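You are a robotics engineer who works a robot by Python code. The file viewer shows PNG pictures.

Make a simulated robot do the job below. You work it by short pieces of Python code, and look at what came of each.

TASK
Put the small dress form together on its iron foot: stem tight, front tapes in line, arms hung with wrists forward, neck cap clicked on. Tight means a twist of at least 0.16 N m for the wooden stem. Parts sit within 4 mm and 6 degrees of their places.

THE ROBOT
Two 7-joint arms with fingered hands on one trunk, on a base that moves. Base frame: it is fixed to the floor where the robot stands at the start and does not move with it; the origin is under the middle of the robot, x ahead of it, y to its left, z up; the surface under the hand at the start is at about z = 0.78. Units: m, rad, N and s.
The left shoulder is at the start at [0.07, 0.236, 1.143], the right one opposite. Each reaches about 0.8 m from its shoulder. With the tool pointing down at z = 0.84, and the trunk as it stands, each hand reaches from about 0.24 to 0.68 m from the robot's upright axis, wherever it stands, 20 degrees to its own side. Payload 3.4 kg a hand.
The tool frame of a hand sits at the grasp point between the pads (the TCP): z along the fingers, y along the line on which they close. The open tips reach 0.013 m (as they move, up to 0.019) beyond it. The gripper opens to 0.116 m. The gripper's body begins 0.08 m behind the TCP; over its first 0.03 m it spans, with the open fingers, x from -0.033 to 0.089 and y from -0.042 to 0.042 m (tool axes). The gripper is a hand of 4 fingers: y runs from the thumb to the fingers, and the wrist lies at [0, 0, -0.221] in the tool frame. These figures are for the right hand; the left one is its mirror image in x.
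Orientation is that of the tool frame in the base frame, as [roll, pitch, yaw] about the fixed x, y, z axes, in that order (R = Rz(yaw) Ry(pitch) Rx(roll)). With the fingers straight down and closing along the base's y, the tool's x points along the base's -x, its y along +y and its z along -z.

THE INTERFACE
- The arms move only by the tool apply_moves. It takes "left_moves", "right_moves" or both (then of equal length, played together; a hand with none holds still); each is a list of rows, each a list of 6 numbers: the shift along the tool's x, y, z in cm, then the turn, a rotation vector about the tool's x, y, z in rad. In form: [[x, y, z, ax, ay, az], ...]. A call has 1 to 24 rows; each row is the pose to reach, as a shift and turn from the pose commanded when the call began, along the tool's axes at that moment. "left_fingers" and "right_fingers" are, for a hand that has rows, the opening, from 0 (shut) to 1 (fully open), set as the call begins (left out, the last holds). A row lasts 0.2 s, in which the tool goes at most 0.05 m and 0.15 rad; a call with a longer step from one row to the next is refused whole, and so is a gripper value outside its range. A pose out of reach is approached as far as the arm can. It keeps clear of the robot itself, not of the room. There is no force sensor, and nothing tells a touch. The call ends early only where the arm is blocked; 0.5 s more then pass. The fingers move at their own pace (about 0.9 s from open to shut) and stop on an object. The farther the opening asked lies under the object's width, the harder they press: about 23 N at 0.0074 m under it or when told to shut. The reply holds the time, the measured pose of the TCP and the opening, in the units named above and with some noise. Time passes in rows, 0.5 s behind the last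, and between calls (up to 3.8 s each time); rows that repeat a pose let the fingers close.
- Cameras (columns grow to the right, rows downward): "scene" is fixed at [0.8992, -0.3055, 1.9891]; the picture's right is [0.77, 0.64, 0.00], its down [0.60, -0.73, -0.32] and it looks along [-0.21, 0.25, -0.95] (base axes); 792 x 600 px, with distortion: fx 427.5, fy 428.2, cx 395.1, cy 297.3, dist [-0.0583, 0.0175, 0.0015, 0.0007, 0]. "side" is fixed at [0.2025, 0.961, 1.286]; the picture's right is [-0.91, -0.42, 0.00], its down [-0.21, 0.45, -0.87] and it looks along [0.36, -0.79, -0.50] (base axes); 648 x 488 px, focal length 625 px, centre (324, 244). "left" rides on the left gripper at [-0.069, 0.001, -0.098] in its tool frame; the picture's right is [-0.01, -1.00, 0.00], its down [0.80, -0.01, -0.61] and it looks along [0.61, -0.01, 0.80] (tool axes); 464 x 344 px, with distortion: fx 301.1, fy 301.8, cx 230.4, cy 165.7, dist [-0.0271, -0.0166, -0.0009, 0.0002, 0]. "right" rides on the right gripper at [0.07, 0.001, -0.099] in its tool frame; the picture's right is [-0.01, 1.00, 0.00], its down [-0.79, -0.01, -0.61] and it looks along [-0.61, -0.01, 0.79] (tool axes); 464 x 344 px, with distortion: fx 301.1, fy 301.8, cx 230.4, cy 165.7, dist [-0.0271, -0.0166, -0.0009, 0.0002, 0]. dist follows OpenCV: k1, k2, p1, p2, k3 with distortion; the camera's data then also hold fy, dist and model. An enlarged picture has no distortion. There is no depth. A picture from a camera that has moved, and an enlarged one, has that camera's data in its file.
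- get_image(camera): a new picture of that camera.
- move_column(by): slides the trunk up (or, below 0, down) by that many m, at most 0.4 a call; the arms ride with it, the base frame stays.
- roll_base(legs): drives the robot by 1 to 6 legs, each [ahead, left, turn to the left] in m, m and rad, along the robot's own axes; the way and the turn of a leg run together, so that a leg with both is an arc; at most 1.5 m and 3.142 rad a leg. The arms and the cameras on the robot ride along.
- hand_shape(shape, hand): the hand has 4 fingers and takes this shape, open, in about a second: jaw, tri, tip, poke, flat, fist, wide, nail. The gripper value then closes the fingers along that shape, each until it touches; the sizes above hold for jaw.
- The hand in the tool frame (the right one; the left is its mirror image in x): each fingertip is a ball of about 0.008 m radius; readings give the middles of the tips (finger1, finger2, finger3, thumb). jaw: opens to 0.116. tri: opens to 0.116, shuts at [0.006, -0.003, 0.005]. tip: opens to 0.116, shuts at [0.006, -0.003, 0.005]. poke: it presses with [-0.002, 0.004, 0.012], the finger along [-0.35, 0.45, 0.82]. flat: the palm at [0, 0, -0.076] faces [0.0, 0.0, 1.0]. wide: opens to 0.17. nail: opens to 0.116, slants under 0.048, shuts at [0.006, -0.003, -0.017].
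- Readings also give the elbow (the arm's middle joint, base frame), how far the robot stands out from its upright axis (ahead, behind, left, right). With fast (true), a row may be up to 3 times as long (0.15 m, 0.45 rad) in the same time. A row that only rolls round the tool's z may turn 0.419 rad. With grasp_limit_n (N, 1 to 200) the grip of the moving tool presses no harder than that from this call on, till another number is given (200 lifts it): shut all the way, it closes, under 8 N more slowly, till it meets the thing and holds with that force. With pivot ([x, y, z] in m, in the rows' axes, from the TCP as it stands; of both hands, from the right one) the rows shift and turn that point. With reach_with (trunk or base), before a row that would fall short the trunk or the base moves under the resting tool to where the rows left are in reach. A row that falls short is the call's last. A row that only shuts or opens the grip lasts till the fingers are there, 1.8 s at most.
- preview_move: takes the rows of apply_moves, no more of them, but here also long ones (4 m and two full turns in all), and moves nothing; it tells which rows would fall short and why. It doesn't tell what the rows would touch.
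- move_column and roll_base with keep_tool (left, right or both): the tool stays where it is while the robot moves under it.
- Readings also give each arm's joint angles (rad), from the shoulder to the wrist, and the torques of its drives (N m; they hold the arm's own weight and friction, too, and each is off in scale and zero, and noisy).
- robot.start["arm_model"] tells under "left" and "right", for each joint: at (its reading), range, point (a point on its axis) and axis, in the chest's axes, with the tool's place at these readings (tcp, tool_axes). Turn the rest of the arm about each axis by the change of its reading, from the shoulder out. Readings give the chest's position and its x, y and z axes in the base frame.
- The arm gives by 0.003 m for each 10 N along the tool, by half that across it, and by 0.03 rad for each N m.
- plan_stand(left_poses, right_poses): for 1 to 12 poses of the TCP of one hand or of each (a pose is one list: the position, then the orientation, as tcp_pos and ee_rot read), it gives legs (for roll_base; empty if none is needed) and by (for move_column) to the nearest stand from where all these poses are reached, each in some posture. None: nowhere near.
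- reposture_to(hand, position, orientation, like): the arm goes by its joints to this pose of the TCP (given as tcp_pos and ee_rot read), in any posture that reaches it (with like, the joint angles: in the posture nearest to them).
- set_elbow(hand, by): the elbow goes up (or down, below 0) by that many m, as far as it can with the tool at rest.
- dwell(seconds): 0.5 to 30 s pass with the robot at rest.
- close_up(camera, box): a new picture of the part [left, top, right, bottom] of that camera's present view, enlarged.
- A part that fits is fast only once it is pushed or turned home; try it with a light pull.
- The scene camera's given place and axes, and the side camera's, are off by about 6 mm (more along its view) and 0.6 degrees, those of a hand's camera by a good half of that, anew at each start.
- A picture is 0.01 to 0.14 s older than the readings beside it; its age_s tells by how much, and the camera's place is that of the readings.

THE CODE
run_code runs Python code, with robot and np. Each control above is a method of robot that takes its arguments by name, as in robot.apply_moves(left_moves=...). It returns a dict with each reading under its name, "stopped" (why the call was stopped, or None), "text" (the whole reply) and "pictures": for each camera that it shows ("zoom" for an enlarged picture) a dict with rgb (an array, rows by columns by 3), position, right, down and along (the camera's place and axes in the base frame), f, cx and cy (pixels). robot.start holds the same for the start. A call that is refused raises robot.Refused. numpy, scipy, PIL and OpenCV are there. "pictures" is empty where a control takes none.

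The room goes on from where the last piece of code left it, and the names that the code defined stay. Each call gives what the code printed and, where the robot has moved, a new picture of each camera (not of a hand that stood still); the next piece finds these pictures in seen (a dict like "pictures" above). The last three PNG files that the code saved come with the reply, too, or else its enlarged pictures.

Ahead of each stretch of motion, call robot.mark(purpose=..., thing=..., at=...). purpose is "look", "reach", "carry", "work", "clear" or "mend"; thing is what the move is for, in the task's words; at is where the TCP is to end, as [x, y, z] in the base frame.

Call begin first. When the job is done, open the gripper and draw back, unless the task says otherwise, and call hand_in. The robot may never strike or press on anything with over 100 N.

Request:
begin()

```text
The code runs in /workdir/runs/start0.
t: 0.0
left_tcp_pos: [0.3299, 0.3546, 1.0438]
left_ee_rot: [-3.141, 0.0, -3.141]
left_width: 0.1158
left_shape: jaw
left_fingertips: [[-0.0186, 0.0657, 0.0047], [0.0188, 0.0658, 0.0055], [0.0192, -0.0667, 0.005], [-0.0203, -0.0656, 0.0048]]
left_joint angles: [0.204, 1.524, 0.26, 2.224, 1.826, -1.965, 2.272]
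left_joint torques: [4.84, 8.22, 5.21, -0.99, -0.03, -0.03, -0.05]
left_elbow: [0.097, 0.5108, 1.1433]
right_tcp_pos: [0.4712, 0.0611, 1.0339]
right_ee_rot: [3.141, 0.0, -3.142]
right_width: 0.1156
right_shape: jaw
right_fingertips: [[0.0195, 0.0664, 0.0049], [-0.019, 0.0657, 0.006], [-0.0193, -0.0658, 0.0053], [0.0188, -0.0662, 0.0053]]
right_joint angles: [1.482, -0.073, -1.061, 1.213, 1.281, -2.012, -0.374]
right_joint torques: [13.38, -0.18, 4.73, 2.31, 0.05, 0.02, 0.01]
right_elbow: [0.3427, -0.1933, 1.1317]
trunk travel left (down, up): [-0.65, 0.29]
robot x, y, heading: [0.0041, -0.0014, -0.0]
stands out: [0.517, 0.263, 0.578, 0.294]
chest position: [0.0017, 0.0016, 1.1428]
chest axes: [[1.0, 0.0, -0.0024], [0.0, 1.0, -0.0017], [0.0024, 0.0017, 1.0]]
at 0 s; pictures: scene, right, left, side
```

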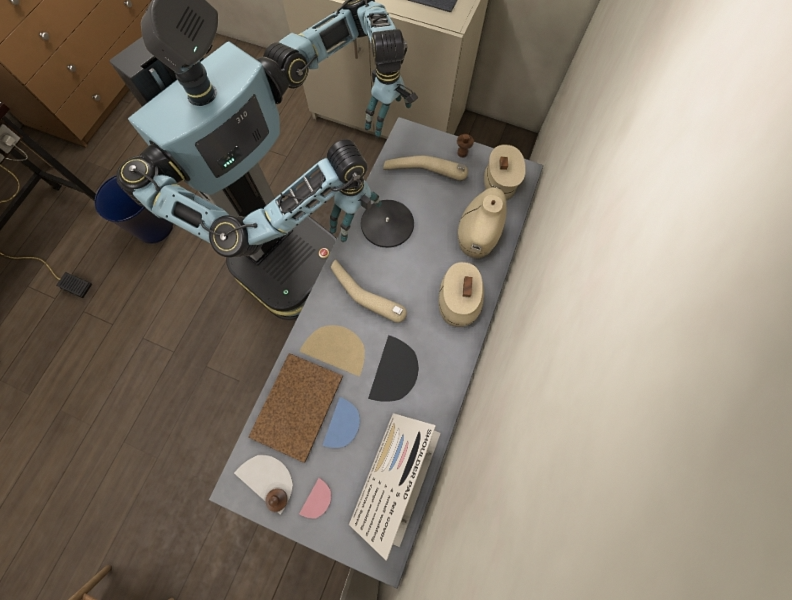

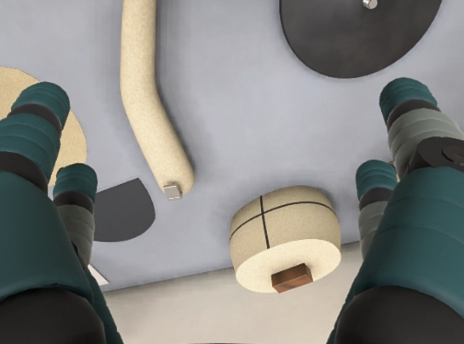

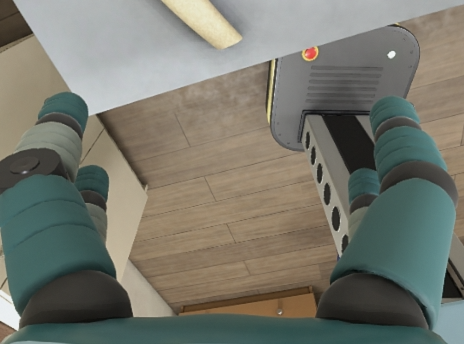

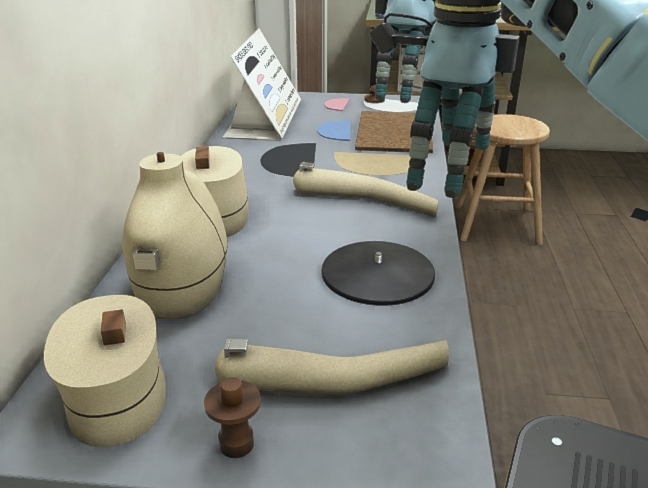

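```python
from PIL import Image
import json
print(robot.start.keys())
print(robot.start["arm_model"])
for k,v in robot.start["pictures"].items():
    print(k,{a:(b if a!='rgb' else b.shape) for a,b in v.items()})
def cu(cam,box,name):
    r=robot.close_up(camera=cam,box=box)
    p=r["pictures"]["zoom"]
    Image.fromarray(p["rgb"]).save(name+".png")
    print({a:(b if a!='rgb' else b.shape) for a,b in p.items()})
    return p
z1=cu("scene",[360,110,560,270],"a1")
z2=cu("scene",[320,230,520,380],"a2")
z3=cu("side",[20,130,320,480],"a3")
```

```text
dict_keys(['stopped', 'text', 't', 'left_tcp_pos', 'left_ee_rot', 'left_width', 'left_shape', 'left_fingertips', 'left_joint angles', 'left_joint torques', 'left_elbow', 'right_tcp_pos', 'right_ee_rot', 'right_width', 'right_shape', 'right_fingertips', 'right_joint angles', 'right_joint torques', 'right_elbow', 'trunk travel left (down, up)', 'robot x, y, heading', 'stands out', 'chest position', 'chest axes', 'pictures', 'arm_model'])
{'left': {'at': [0.20403, 1.52297, 0.26075, 2.22268, 1.82596, -1.96472, 2.27242], 'range': [[-1.15192, 2.96706], [-0.40143, 2.56563], [-2.56563, 2.56563], [0.03491, 2.51327], [-2.86234, 2.86234], [-2.00713, 2.00713], [-3.00197, 3.00197]], 'point': [[0.0673, 0.1672, 0.0005], [0.0673, 0.2341, 0.0007], [0.0681, 0.3161, -0.003], [0.0955, 0.5077, 0.0012], [0.1797, 0.4727, 0.0454], [0.3249, 0.3495, 0.1249], [0.3251, 0.3496, 0.0699]], 'axis': [[0.0, -1.0, -0.0017], [0.9788, -0.0003, 0.2049], [-0.0098, -0.9989, 0.0451], [0.45, -0.0447, -0.8919], [-0.7039, 0.5969, -0.3851], [-0.6453, -0.7639, -0.0044], [-0.0039, -0.0026, 1.0]], 'slides': [False, False, False, False, False, False, False], 'tcp': [0.3258, 0.35, -0.0965], 'tool_axes': [[-1.0, -0.0001, -0.0039], [-0.0001, 1.0, 0.0026], [0.0039, 0.0026, -1.0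]]}, 'right': {'at': [1.48109, -0.07365, -1.06099, 1.21248, 1.28107, -2.01271, -0.37367], 'range': [[-1.15192, 2.96706], [-0.40143, 2.56563], [-2.56563, 2.56563], [0.03491, 2.51327], [-2.86234, 2.86234], [-2.00713, 2.00713], [-3.00197, 3.00197]], 'point': [[0.0673, -0.1711, 0.0], [0.0673, -0.238, -0.0002], [0.1488, -0.232, -0.0073], [0.3384, -0.193, -0.0098], [0.3972, -0.1181, 0.0248], [0.4649, 0.0553, 0.1139], [0.4652, 0.0554, 0.0589]], 'axis': [[0.0, -1.0, -0.0017], [-0.0873, 0.0017, -0.9962], [0.9935, 0.0737, -0.0869], [0.1119, -0.4882, 0.8655], [0.3284, 0.8403, 0.4314], [0.9308, -0.3656, 0.0036], [0.0049, 0.0026, -1.0]], 'slides': [False, False, False, False, False, False, False], 'tcp': [0.466, 0.0559, -0.1075], 'tool_axes': [[-1.0, 0.0007, -0.0049], [0.0007, 1.0, 0.0026], [0.0049, 0.0026, -1.0]]}}
scene {'position': array([ 0.8992, -0.3055,  1.9891]), 'right': array([0.7721, 0.6356, 0.    ]), 'down': array([ 0.6013, -0.7304, -0.3241]), 'along': array([-0.206 ,  0.2502, -0.946 ]), 'f': 427.5, 'cx': 395.1, 'cy': 297.3, 'fy': 428.2, 'dist': array([-0.0583,  0.0175,  0.0015,  0.0007,  0.    ]), 'model': 'radial', 'age_s': 0.119, 'rgb': (600, 792, 3)}
right {'position': array([0.4014, 0.0598, 1.1319]), 'right': array([ 0.0114,  1.    , -0.0016]), 'down': array([ 0.7952, -0.0081,  0.6064]), 'along': array([ 0.6063, -0.0083, -0.7952]), 'f': 301.1, 'cx': 230.4, 'cy': 165.7, 'fy': 301.8, 'dist': array([-0.0271, -0.0166, -0.0009,  0.0002,  0.    ]), 'model': 'radial', 'age_s': 0.043, 'rgb': (344, 464, 3)}
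left {'position': array([0.399 , 0.3541, 1.1415]), 'right': array([ 0.0082, -1.    ,  0.0018]), 'down': array([-0.7951, -0.0054,  0.6065]), 'along': array([-0.6065, -0.0064, -0.7951]), 'f': 301.1, 'cx': 230.4, 'cy': 165.7, 'fy': 301.8, 'dist': array([-0.0271, -0.0166, -0.0009,  0.0002,  0.    ]), 'model': 'radial', 'age_s': 0.05, 'rgb': (344, 464, 3)}
side {'position': array([0.2025, 0.961 , 1.286 ]), 'right': array([-0.9085, -0.4179,  0.    ]), 'down': array([-0.2089,  0.4541, -0.8661]), 'along': array([ 0.3619, -0.7869, -0.4999]), 'f': 625.4, 'cx': 324.0, 'cy': 244.0, 'age_s': 0.121, 'rgb': (488, 648, 3)}
{'position': array([ 0.8992, -0.3055,  1.9891]), 'right': array([0.7721, 0.6356, 0.    ]), 'down': array([ 0.6013, -0.7304, -0.3241]), 'along': array([-0.206 ,  0.2502, -0.946 ]), 'f': 1569.3, 'cx': 152.9, 'cy': 700.6, 'age_s': 0.119, 'rgb': (600, 792, 3)}
{'position': array([ 0.8992, -0.3055,  1.9891]), 'right': array([0.7721, 0.6356, 0.    ]), 'down': array([ 0.6013, -0.7304, -0.3241]), 'along': array([-0.206 ,  0.2502, -0.946 ]), 'f': 1683.2, 'cx': 297.0, 'cy': 270.0, 'age_s': 0.119, 'rgb': (600, 792, 3)}
{'position': array([0.2025, 0.961 , 1.286 ]), 'right': array([-0.9085, -0.4179,  0.    ]), 'down': array([-0.2089,  0.4541, -0.8661]), 'along': array([ 0.3619, -0.7869, -0.4999]), 'f': 872.0, 'cx': 451.7, 'cy': 158.9, 'age_s': 0.121, 'rgb': (488, 648, 3)}
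at 0 s; pictures: a1.png, a2.png, a3.png
```

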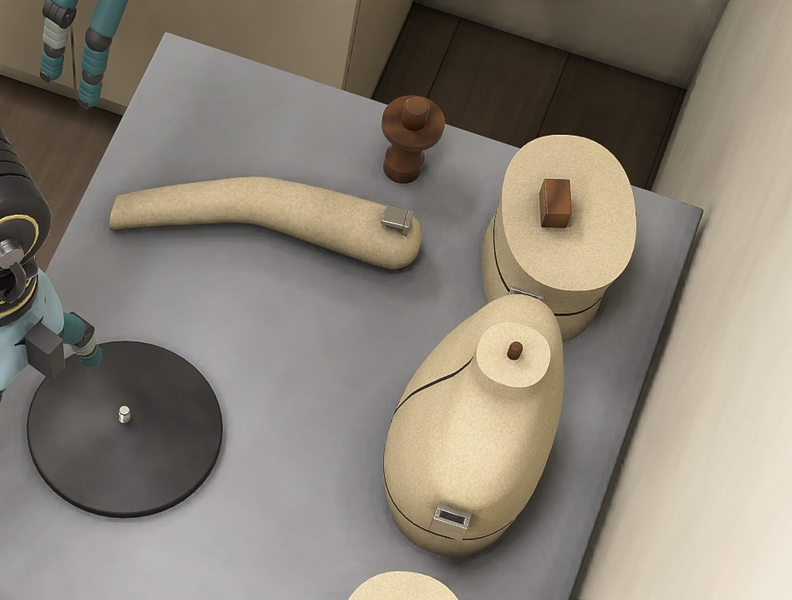

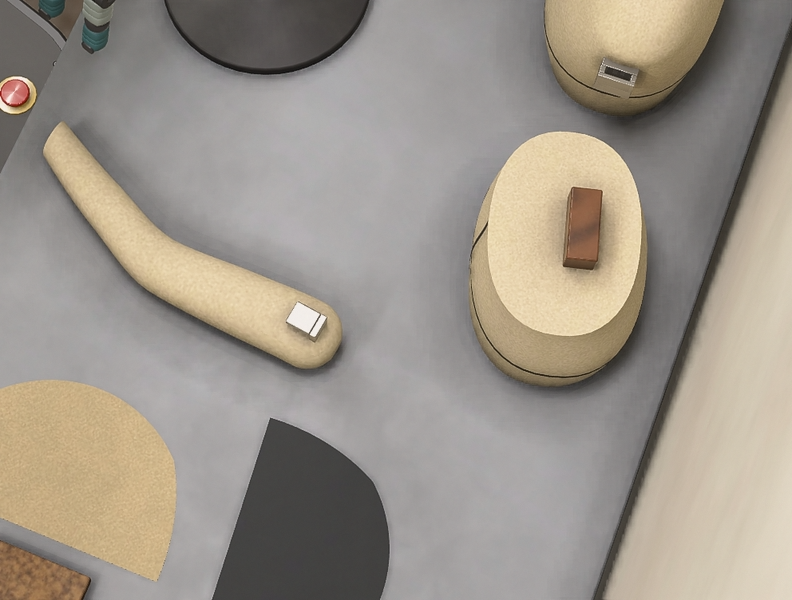

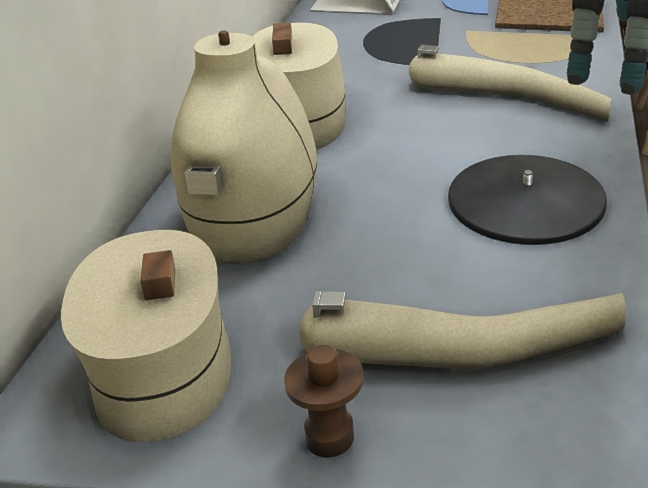

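```python
z4=cu("scene",[220,440,350,540],"a1")
z5=cu("scene",[330,400,460,570],"a2")
z6=cu("side",[200,20,460,190],"a3")
```

```text
{'position': array([ 0.8992, -0.3055,  1.9891]), 'right': array([0.7721, 0.6356, 0.    ]), 'down': array([ 0.6013, -0.7304, -0.3241]), 'along': array([-0.206 ,  0.2502, -0.946 ]), 'f': 2450.6, 'cx': 1040.8, 'cy': -821.4, 'age_s': 0.119, 'rgb': (600, 792, 3)}
{'position': array([ 0.8992, -0.3055,  1.9891]), 'right': array([0.7721, 0.6356, 0.    ]), 'down': array([ 0.6013, -0.7304, -0.3241]), 'along': array([-0.206 ,  0.2502, -0.946 ]), 'f': 1466.6, 'cx': 396.8, 'cy': -352.7, 'age_s': 0.119, 'rgb': (600, 792, 3)}
{'position': array([0.2025, 0.961 , 1.286 ]), 'right': array([-0.9085, -0.4179,  0.    ]), 'down': array([-0.2089,  0.4541, -0.8661]), 'along': array([ 0.3619, -0.7869, -0.4999]), 'f': 1558.7, 'cx': 309.0, 'cy': 590.4, 'age_s': 0.121, 'rgb': (488, 648, 3)}
at 0 s; pictures: a1.png, a2.png, a3.png
```

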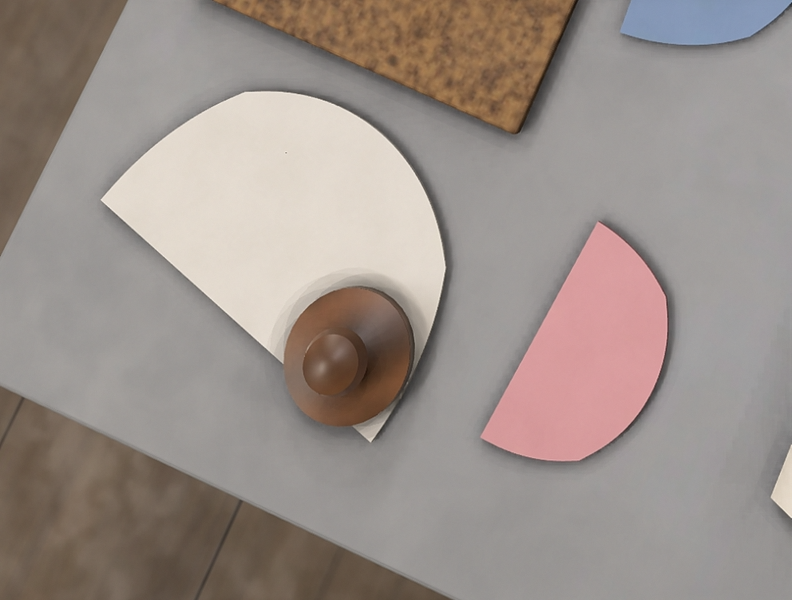

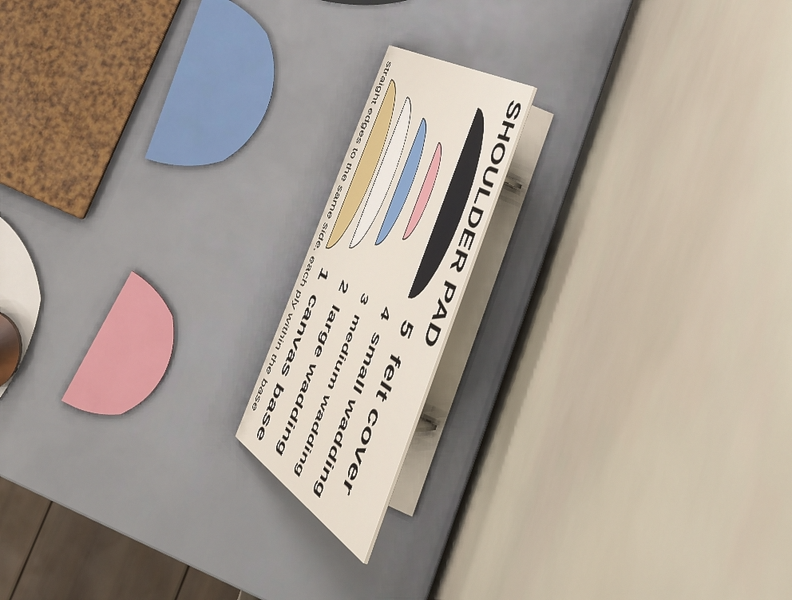

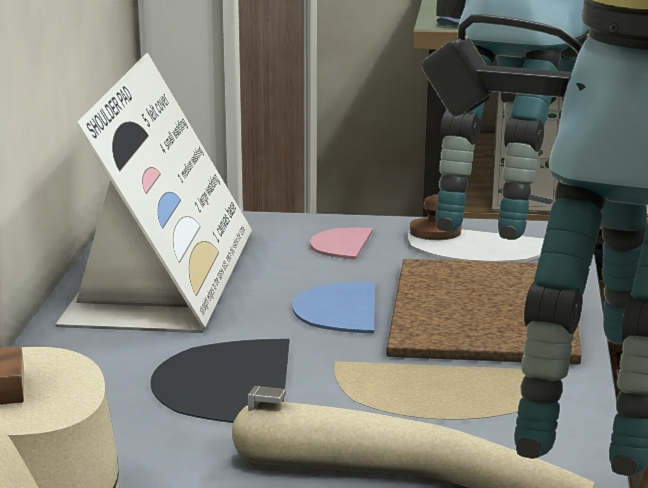

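```python
z7=cu("side",[170,330,310,470],"a1")
z8=cu("side",[310,220,450,320],"a2")
z9=cu("side",[100,135,270,330],"a3")
```

```text
{'position': array([0.2025, 0.961 , 1.286 ]), 'right': array([-0.9085, -0.4179,  0.    ]), 'down': array([-0.2089,  0.4541, -0.8661]), 'along': array([ 0.3619, -0.7869, -0.4999]), 'f': 2180.0, 'cx': 616.8, 'cy': -299.8, 'age_s': 0.121, 'rgb': (488, 648, 3)}
{'position': array([0.2025, 0.961 , 1.286 ]), 'right': array([-0.9085, -0.4179,  0.    ]), 'down': array([-0.2089,  0.4541, -0.8661]), 'along': array([ 0.3619, -0.7869, -0.4999]), 'f': 2894.8, 'cx': 64.8, 'cy': 123.7, 'age_s': 0.121, 'rgb': (488, 648, 3)}
{'position': array([0.2025, 0.961 , 1.286 ]), 'right': array([-0.9085, -0.4179,  0.    ]), 'down': array([-0.2089,  0.4541, -0.8661]), 'along': array([ 0.3619, -0.7869, -0.4999]), 'f': 1565.1, 'cx': 671.9, 'cy': 272.8, 'age_s': 0.121, 'rgb': (488, 648, 3)}
at 0 s; pictures: a1.png, a2.png, a3.png
```

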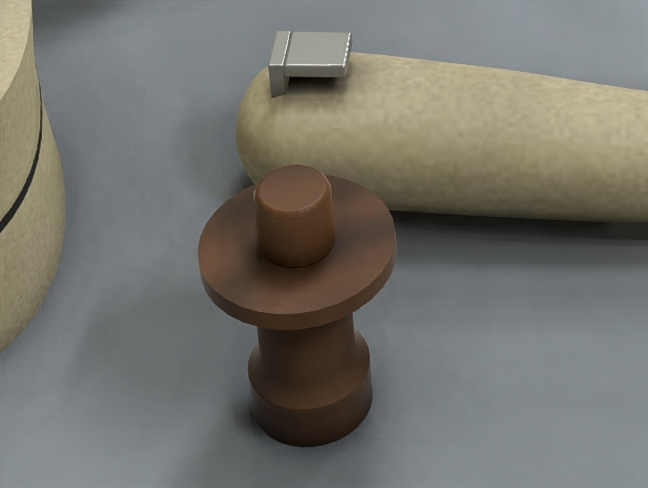

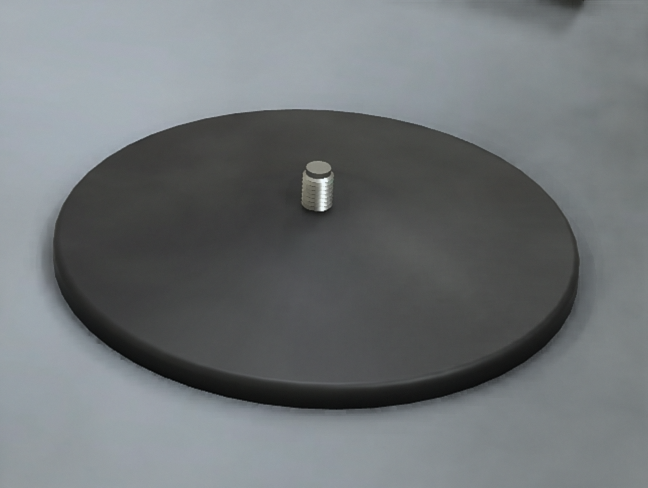

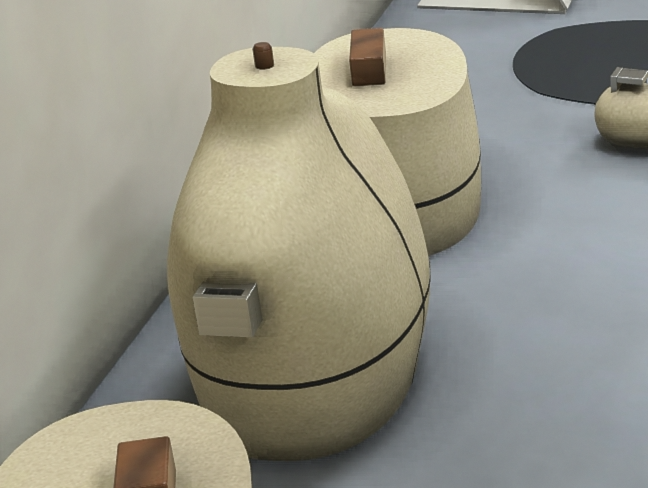

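```python
import cv2
from scipy.spatial.transform import Rotation as Rot
from scipy.optimize import least_squares
np.set_printoptions(precision=4,suppress=True,linewidth=160)
def camK(p):
    return np.array([[p['f'],0,p['cx']],[0,p.get('fy',p['f']),p['cy']],[0,0,1.]])
def camR(p):
    M=np.array([p['right'],p['down'],p['along']],float)
    u,s,vt=np.linalg.svd(M); return u@vt
def ray(p,uv):
    d=np.array(p.get('dist',np.zeros(5)),float)
    x=cv2.undistortPoints(np.array([[uv]],float),camK(p),d)[0,0]
    v=camR(p).T@np.array([x[0],x[1],1.]); return np.array(p['position'],float),v/np.linalg.norm(v)
def onz(p,uv,z):
    o,v=ray(p,uv); return o+v*(z-o[2])/v[2]
def proj(p,X):
    X=np.atleast_2d(np.array(X,float))
    Xc=(X-np.array(p['position']))@camR(p).T
    d=np.array(p.get('dist',np.zeros(5)),float)
    uv,_=cv2.projectPoints(Xc,np.zeros(3),np.zeros(3),camK(p),d)
    return uv[:,0,:]
def tri(*obs):
    A=np.zeros((3,3));b=np.zeros(3);L=[]
    for p,uv in obs:
        o,v=ray(p,uv);M=np.eye(3)-np.outer(v,v);A+=M;b+=M@o;L.append((o,M))
    X=np.linalg.solve(A,b)
    return X,[round(float(np.linalg.norm(M@(X-o))),4) for o,M in L]
S0=robot.start['pictures']
print('stud top',tri((z1,(124,410)),(z8,(319,168))))
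print('stud top r',tri((z1,(124,410)),(z8,(319,168)),(S0['right'],(370,3))))
print('stem top',tri((z1,(416,108)),(z7,(293,189))))
print('neck pin top',tri((z1,(516,346)),(z9,(262,45))))
print('hook L arm',tri((z1,(396,215)),(z7,(314,48))))
print('hook R arm',tri((z2,(306,318)),(z6,(267,392))),tri((z2,(306,318)),(S0['right'],(171,191))))
print('tenon hip',tri((z2,(584,222)),(z9,(368,43))))
print('tenon waist',tri((z1,(556,195)),(z3,(158,263))))
for uv in [(400,118),(543,165),(210,499),(398,586)]: print(onz(S0['scene'],uv,0.78))
print('cap',onz(z4,(349,356),0.795),onz(z4,(285,356),0.795),onz(z4,(413,356),0.795))
```

```text
stud top (array([0.4602, 0.1948, 0.8062]), [0.0038, 0.0038])
stud top r (array([0.4573, 0.1956, 0.8051]), [0.002, 0.0064, 0.0049])
stem top (array([0.4819, 0.5698, 0.8514]), [0.0026, 0.0026])
neck pin top (array([0.7143, 0.3492, 0.9788]), [0.0053, 0.0053])
hook L arm (array([0.5273, 0.4865, 0.8262]), [0.0033, 0.0033])
hook R arm (array([ 0.681 , -0.0198,  0.8293]), [0.0068, 0.0068]) (array([ 0.6746, -0.0236,  0.8293]), [0.0007, 0.0007])
tenon hip (array([0.7973, 0.1427, 0.892 ]), [0.0065, 0.0065])
tenon waist (array([0.6357, 0.5566, 0.8752]), [0.0044, 0.0044])
[0.2235 0.5422 0.78  ]
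[0.7217 0.6989 0.78  ]
[ 0.6152 -0.7247  0.78  ]
[ 1.1195 -0.5624  0.78  ]
cap [ 0.7528 -0.6091  0.795 ] [ 0.731  -0.6271  0.795 ] [ 0.7747 -0.5911  0.795 ]
at 0 s; pictures: none, as the robot has not moved
```

```python
import time
r=robot.get_image(camera="right")
print(r.keys()); print(r['text'])
r=robot.get_image(camera="right")
print(r['text'])
def cu(cam,box,name=None,show=False):
    r=robot.close_up(camera=cam,box=[int(b) for b in box])
    p=r["pictures"]["zoom"]
    if name: Image.fromarray(p["rgb"]).save(name+".png")
    if show: print({a:(b if a!='rgb' else b.shape) for a,b in p.items()})
    return p
zf1=cu("scene",[310,165,420,265],"a1",True)
zf2=cu("scene",[335,55,445,155],"a2",True)
zf3=cu("side",[360,70,520,210],"a3",True)
```

```text
dict_keys(['stopped', 'text', 'taken', 'pictures'])
taken
taken
{'position': array([ 0.8992, -0.3055,  1.9891]), 'right': array([0.7721, 0.6356, 0.    ]), 'down': array([ 0.6013, -0.7304, -0.3241]), 'along': array([-0.206 ,  0.2502, -0.946 ]), 'f': 2539.1, 'cx': 576.7, 'cy': 791.8, 'age_s': 0.119, 'rgb': (600, 792, 3)}
{'position': array([ 0.8992, -0.3055,  1.9891]), 'right': array([0.7721, 0.6356, 0.    ]), 'down': array([ 0.6013, -0.7304, -0.3241]), 'along': array([-0.206 ,  0.2502, -0.946 ]), 'f': 2468.6, 'cx': 426.6, 'cy': 1427.1, 'age_s': 0.119, 'rgb': (600, 792, 3)}
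{'position': array([0.2025, 0.961 , 1.286 ]), 'right': array([-0.9085, -0.4179,  0.    ]), 'down': array([-0.2089,  0.4541, -0.8661]), 'along': array([ 0.3619, -0.7869, -0.4999]), 'f': 2180.0, 'cx': -80.3, 'cy': 606.5, 'age_s': 0.121, 'rgb': (488, 648, 3)}
at 0 s; pictures: a1.png, a2.png, a3.png
```

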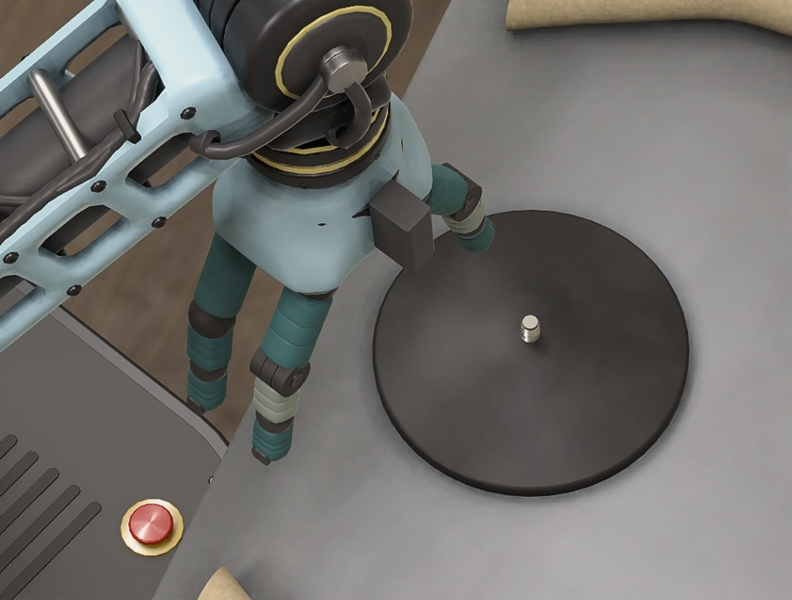

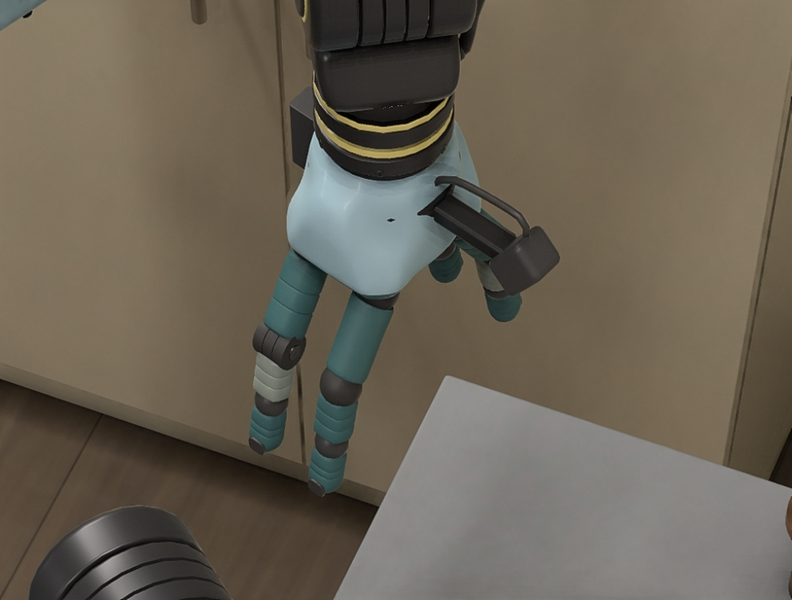

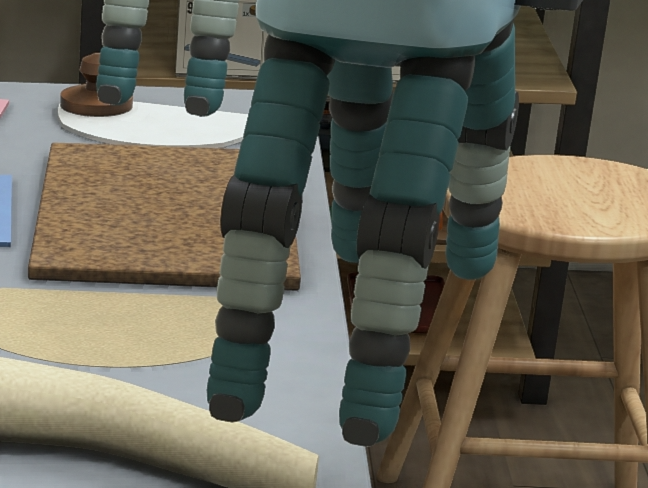

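```python
zh=cu("scene",[396,245,528,345],"a1",True)
zw=cu("scene",[440,120,572,220],"a2",True)
zc=cu("scene",[417,172,549,272],"a3",True)
```

```text
{'position': array([ 0.8992, -0.3055,  1.9891]), 'right': array([0.7721, 0.6356, 0.    ]), 'down': array([ 0.6013, -0.7304, -0.3241]), 'along': array([-0.206 ,  0.2502, -0.946 ]), 'f': 2550.7, 'cx': -5.7, 'cy': 314.5, 'age_s': 0.119, 'rgb': (600, 792, 3)}
{'position': array([ 0.8992, -0.3055,  1.9891]), 'right': array([0.7721, 0.6356, 0.    ]), 'down': array([ 0.6013, -0.7304, -0.3241]), 'along': array([-0.206 ,  0.2502, -0.946 ]), 'f': 2484.9, 'cx': -258.8, 'cy': 1050.2, 'age_s': 0.119, 'rgb': (600, 792, 3)}
{'position': array([ 0.8992, -0.3055,  1.9891]), 'right': array([0.7721, 0.6356, 0.    ]), 'down': array([ 0.6013, -0.7304, -0.3241]), 'along': array([-0.206 ,  0.2502, -0.946 ]), 'f': 2528.5, 'cx': -129.4, 'cy': 749.9, 'age_s': 0.119, 'rgb': (600, 792, 3)}
at 0 s; pictures: a1.png, a2.png, a3.png
```

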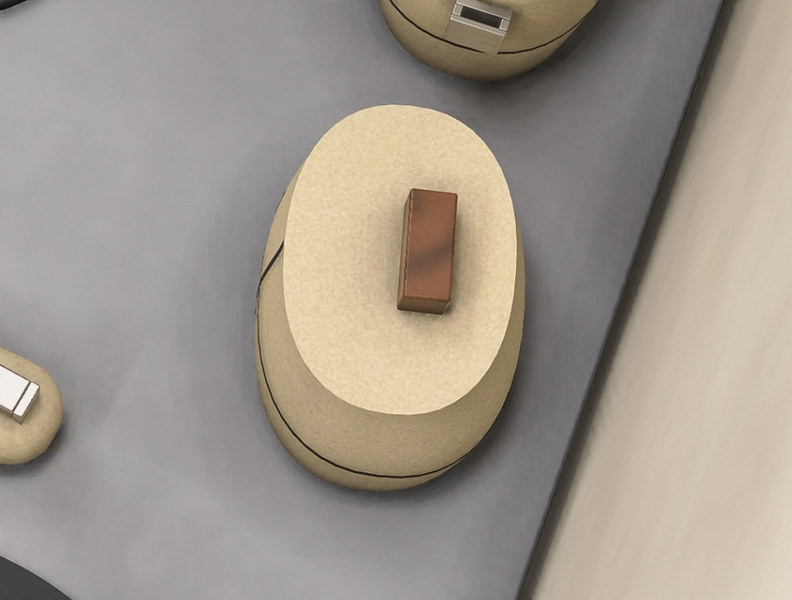

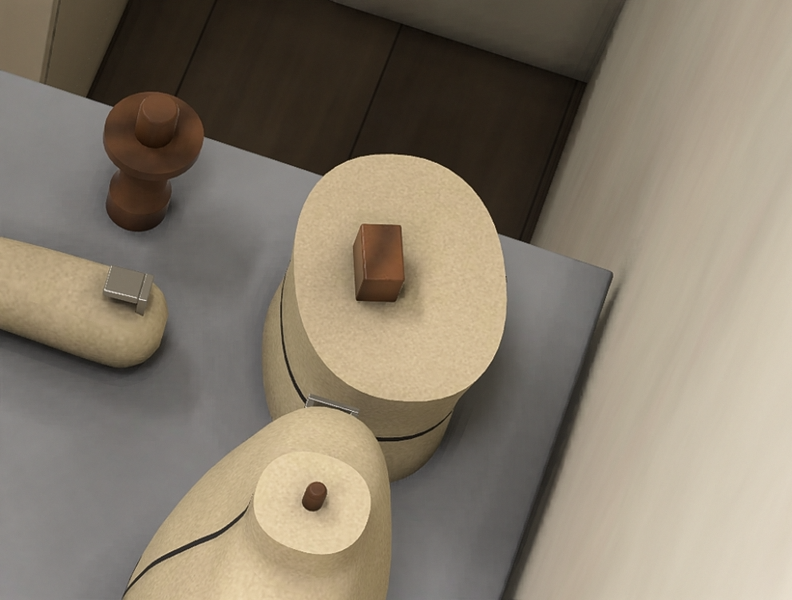

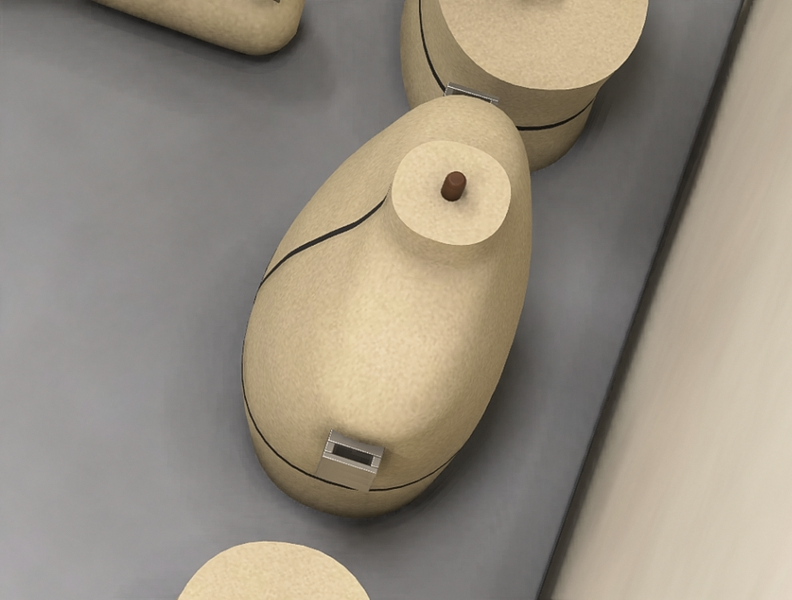

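```python
rh=cu("right",[210,175,370,300],"a1",True)
rk=cu("right",[130,155,210,215],"a2",True)
sw=cu("side",[20,285,200,455],"a3",True)
```

```text
{'position': array([0.4014, 0.0598, 1.1319]), 'right': array([ 0.0114,  1.    , -0.0016]), 'down': array([ 0.7952, -0.0081,  0.6064]), 'along': array([ 0.6063, -0.0083, -0.7952]), 'f': 825.5, 'cx': 65.8, 'cy': -25.5, 'age_s': 0.043, 'rgb': (348, 464, 3)}
{'position': array([0.4014, 0.0598, 1.1319]), 'right': array([ 0.0114,  1.    , -0.0016]), 'down': array([ 0.7952, -0.0081,  0.6064]), 'along': array([ 0.6063, -0.0083, -0.7952]), 'f': 1736.5, 'cx': 581.8, 'cy': 62.1, 'age_s': 0.043, 'rgb': (348, 464, 3)}
{'position': array([0.2025, 0.961 , 1.286 ]), 'right': array([-0.9085, -0.4179,  0.    ]), 'down': array([-0.2089,  0.4541, -0.8661]), 'along': array([ 0.3619, -0.7869, -0.4999]), 'f': 1795.3, 'cx': 930.1, 'cy': -117.7, 'age_s': 0.121, 'rgb': (488, 648, 3)}
at 0 s; pictures: a1.png, a2.png, a3.png
```

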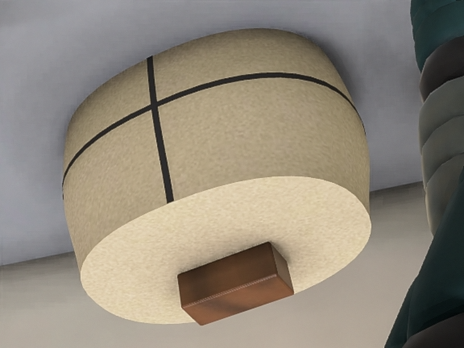

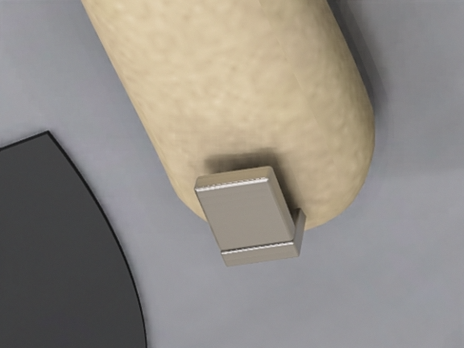

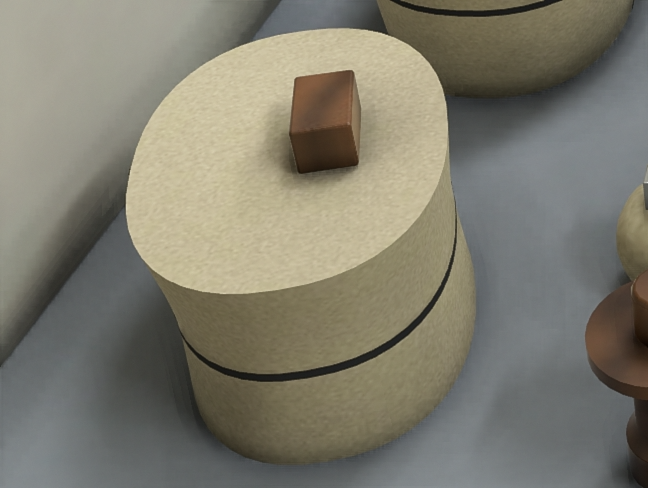

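```python
import os,pickle
SZ={'scene':(792,600),'side':(648,488),'left':(464,344),'right':(464,344)}
def mosaic(cam,box=None,zoom=4):
    """pinhole picture of a part of the camera's view, built from close-ups"""
    W,H=SZ[cam]
    if box is None: box=[0,0,W,H]
    tw,th=W/zoom,H/zoom
    nx=max(1,int(np.ceil((box[2]-box[0]-tw)/(tw*0.86)))+1); ny=max(1,int(np.ceil((box[3]-box[1]-th)/(th*0.86)))+1)
    xs=np.linspace(box[0],max(box[0],box[2]-tw),nx); ys=np.linspace(box[1],max(box[1],box[3]-th),ny)
    T=[]
    for y in ys:
        for x in xs:
            x0=min(x,W-tw);y0=min(y,H-th)
            T.append(cu(cam,[x0,y0,x0+tw,y0+th]))
    f={'scene':427.5,'side':625.4,'left':301.1,'right':301.1}[cam]*zoom
    ex=np.array([[(-t['cx'])/t['f'],(-t['cy'])/t['f'],(t['rgb'].shape[1]-t['cx'])/t['f'],(t['rgb'].shape[0]-t['cy'])/t['f']] for t in T])
    x0,y0,x1,y1=ex[:,0].min(),ex[:,1].min(),ex[:,2].max(),ex[:,3].max()
    w,h=int((x1-x0)*f),int((y1-y0)*f); cx,cy=-x0*f,-y0*f
    acc=np.zeros((h,w,3),np.float32);ws=np.zeros((h,w),np.float32)
    for t in T:
        s=f/t['f']; M=np.array([[s,0,cx-s*t['cx']],[0,s,cy-s*t['cy']]])
        hh,ww=t['rgb'].shape[:2]
        wt=np.minimum.outer(np.minimum(np.arange(hh)+1,hh-np.arange(hh)),np.minimum(np.arange(ww)+1,ww-np.arange(ww))).astype(np.float32)
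        a=cv2.warpAffine(t['rgb'].astype(np.float32),M,(w,h),flags=cv2.INTER_CUBIC,borderMode=cv2.BORDER_REPLICATE)
        b=cv2.warpAffine(wt,M,(w,h))
        acc+=a*b[...,None];ws+=b
    img=np.clip(acc/np.maximum(ws,1e-6)[...,None],0,255).astype(np.uint8)
    p={k:T[0][k] for k in('position','right','down','along')}
    p.update(f=f,cx=cx,cy=cy,rgb=img,cam=cam,n=len(T))
    return p
t0=time.time()
M0={}
M0['scene']=mosaic('scene',[190,60,560,600],6);print(time.time()-t0,M0['scene']['n'],M0['scene']['rgb'].shape)
Image.fromarray(M0['scene']['rgb']).resize((M0['scene']['rgb'].shape[1]//3,M0['scene']['rgb'].shape[0]//3),Image.LANCZOS).save('a1.png')
```

```text
55.56012964248657 28 (3339, 2313, 3)
at 0 s; pictures: a1.png
```

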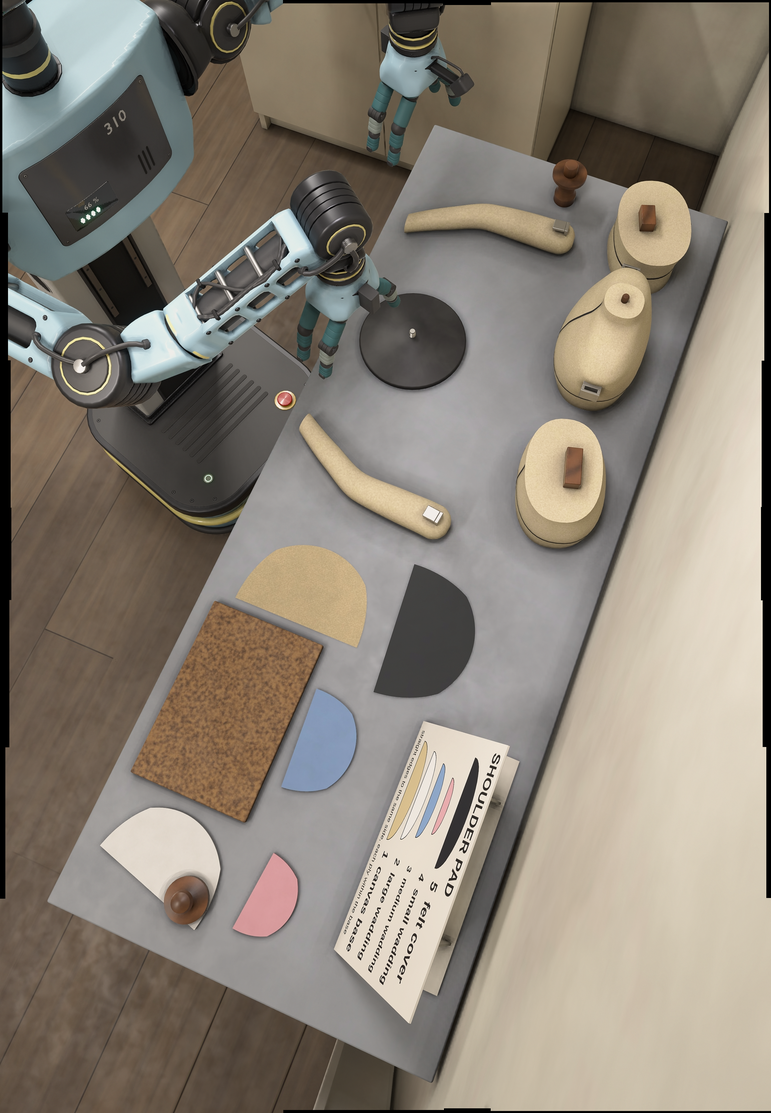

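```python
t0=time.time()
M0['side']=mosaic('side',[30,70,510,488],5);print(time.time()-t0,M0['side']['n'],M0['side']['rgb'].shape)
def savesmall(p,name,maxw=1100):
    im=Image.fromarray(p['rgb']); s=min(1,maxw/max(im.size)); im.resize((int(im.size[0]*s),int(im.size[1]*s)),Image.LANCZOS).save(name+'.png'); print(name,'scale',1/s)
savesmall(M0['side'],'a1')
```

```text
25.449209690093994 25 (2092, 2403, 3)
a1 scale 2.1845454545454546
at 0 s; pictures: a1.png
```

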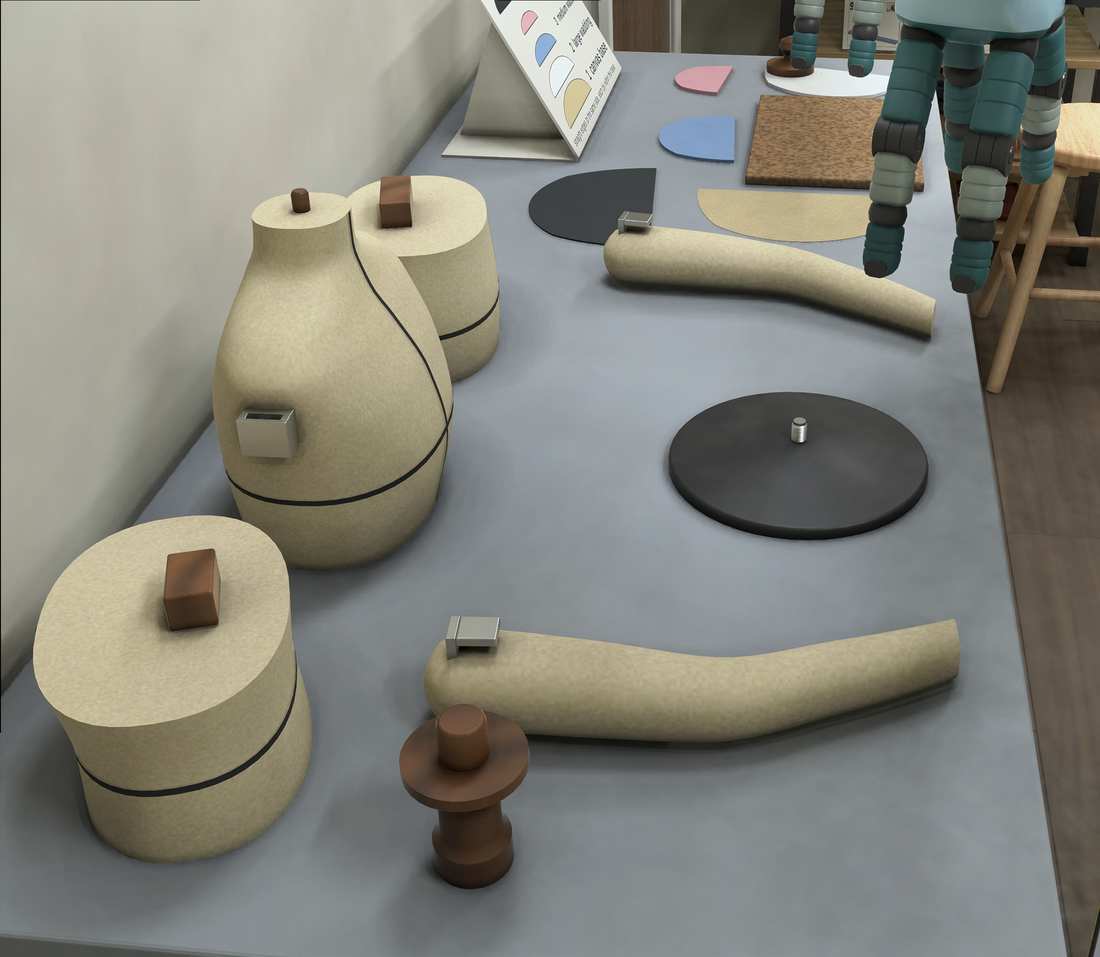

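```python
t0=time.time()
M0['right']=mosaic('right',[0,0,464,310],4);print(time.time()-t0,M0['right']['n'],M0['right']['rgb'].shape)
M0['left']=mosaic('left',[0,0,464,220],3)
savesmall(M0['right'],'a1');savesmall(M0['left'],'a2')
pickle.dump(M0,open('M0.pkl','wb'))
```

```text
16.830509185791016 25 (1296, 1935, 3)
a1 scale 1.7590909090909093
a2 scale 1.319090909090909
at 0 s; pictures: a1.png, a2.png
```

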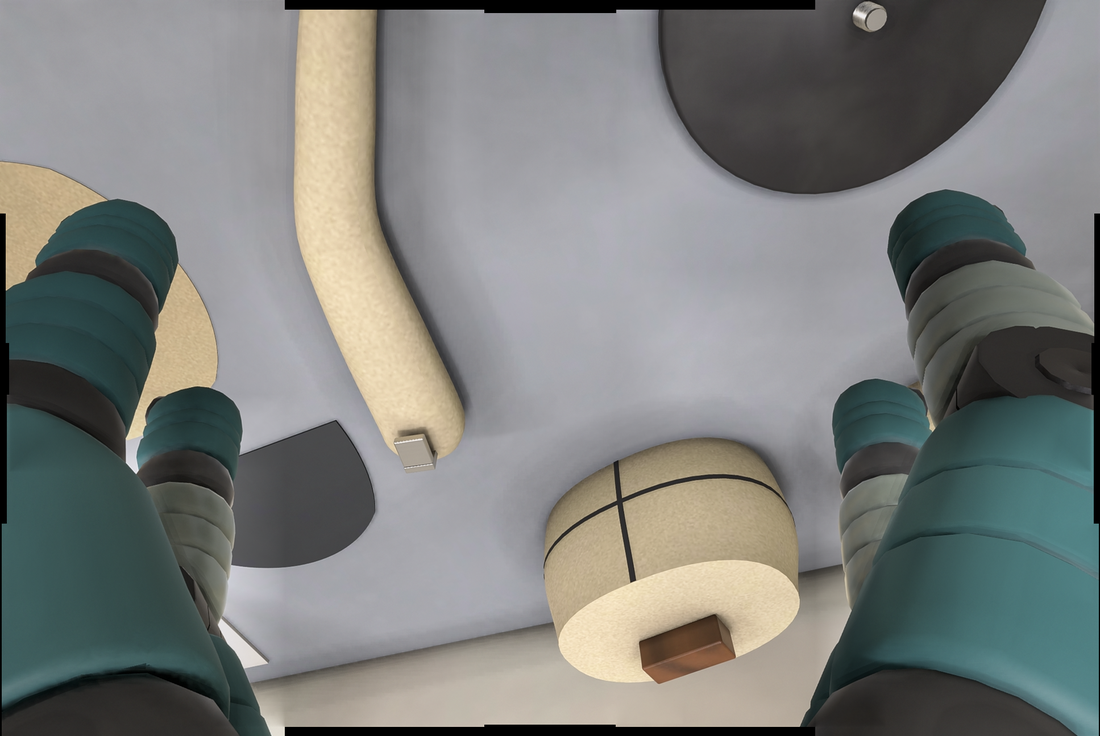

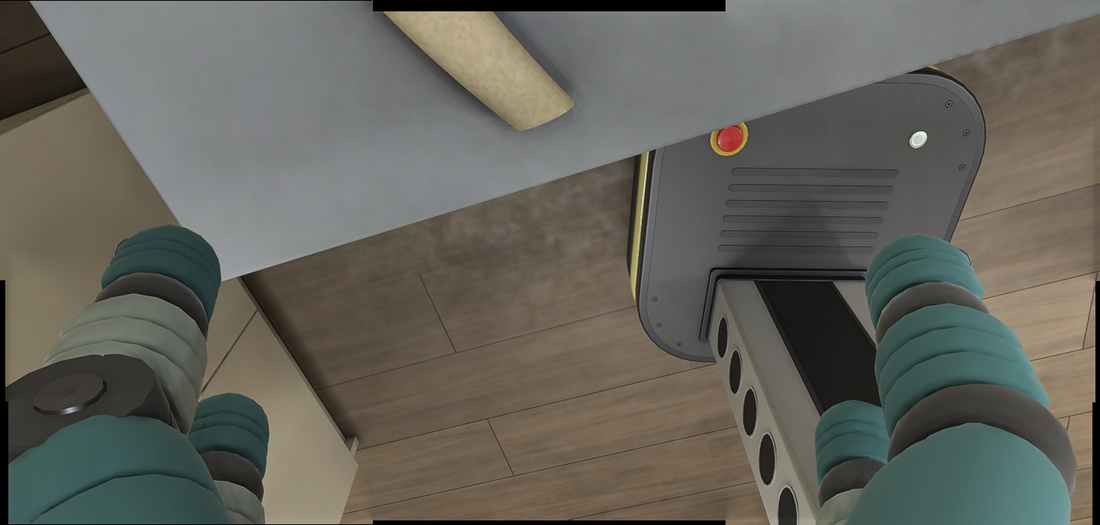

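```python
from PIL import ImageDraw
def sheet(items,name,cols=4,size=260):
    """items: (pic,(u,v),half,label); shows crops with ticks in the pic's px"""
    rows=(len(items)+cols-1)//cols
    S=Image.new('RGB',(cols*(size+6),rows*(size+6)),(255,255,255))
    for i,it in enumerate(items):
        p,(u,v),h=it[:3]; lab=it[3] if len(it)>3 else ''
        u=int(round(u));v=int(round(v)); s=size/(2*h)
        M=np.array([[s,0,size/2-s*u],[0,s,size/2-s*v]])
        c=cv2.warpAffine(p['rgb'],M,(size,size),flags=cv2.INTER_CUBIC)
        im=Image.fromarray(c);d=ImageDraw.Draw(im)
        d.line([size/2-7,size/2,size/2-2,size/2],fill=(255,0,0));d.line([size/2+2,size/2,size/2+7,size/2],fill=(255,0,0))
        d.line([size/2,size/2-7,size/2,size/2-2],fill=(255,0,0));d.line([size/2,size/2+2,size/2,size/2+7],fill=(255,0,0))
        d.text((3,2),f"{i} {lab} ({u},{v}) x{s:.1f}",fill=(255,255,0))
        S.paste(im,((i%cols)*(size+6),(i//cols)*(size+6)))
    S.save(name+'.png')
def crop(p,box,name,scale=None,marks=(),lines=()):
    x0,y0,x1,y1=box
    if scale is None: scale=min(1000/(x1-x0),800/(y1-y0))
    M=np.array([[scale,0,-scale*x0],[0,scale,-scale*y0]],float)
    c=cv2.warpAffine(p['rgb'],M,(int((x1-x0)*scale),int((y1-y0)*scale)),flags=cv2.INTER_CUBIC if scale>=1 else cv2.INTER_AREA)
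    c=np.ascontiguousarray(c)
    for L in lines:
        col=(0,255,0)
        if isinstance(L,tuple): L,col=L
        q=((np.array(L)-[x0,y0])*scale*16).astype(np.int32)
        cv2.polylines(c,[q.reshape(-1,1,2)],False,col,1,cv2.LINE_AA,4)
    for m in marks:
        col=(255,0,0)
        if isinstance(m,tuple) and len(m)==2 and isinstance(m[1],tuple): m,col=m
        for q in np.atleast_2d(m):
            cv2.circle(c,tuple(int(a) for a in (np.array(q)-[x0,y0])*scale*16),24,col,-1,cv2.LINE_AA,4)
    if name: Image.fromarray(c).save(name+'.png')
    return c
a=3.0;b=2.1845;c=1.7591
sc,sd,rr,ll=M0['scene'],M0['side'],M0['right'],M0['left']
PT={
'black1':{'scene':(415*a,565*a),'right':(336*c,420*c)},
'black2':{'scene':(374*a,692*a),'side':(656*b,168*b)},
'tan1':{'scene':(358*a,647*a),'side':(698*b,189*b)},
'blue1':{'scene':(317*a,688*a),'side':(735*b,161*b)},
'blue2':{'scene':(282*a,789*a),'side':(735*b,116*b)},
'pink1':{'scene':(274*a,853*a),'side':(718*b,93*b)},
'pink2':{'scene':(233*a,931*a),'side':(733*b,66*b)},
'stud':{'scene':(413*a,331*a),'side':(799*b,421*b),'right':(876*c,17*c)},
'pin':{'scene':(626*a,297*a),'side':(300*b,193*b)},
'stem':{'scene':(571*a,166*a),'side':(461*b,720*b)},
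'card1':{'scene':(425*a,722*a),'side':(577*b,159*b)},
'cardb':{'scene':(519*a,761*a),'side':(443*b,154*b),'right':(268*c,662*c)},
}
items=[(M0[cm],uv,26,k+' '+cm) for k,v in PT.items() for cm,uv in v.items()]
sheet(items[:16],'a1');sheet(items[16:],'a2')
```

```text
at 0 s; pictures: a1.png, a2.png
```

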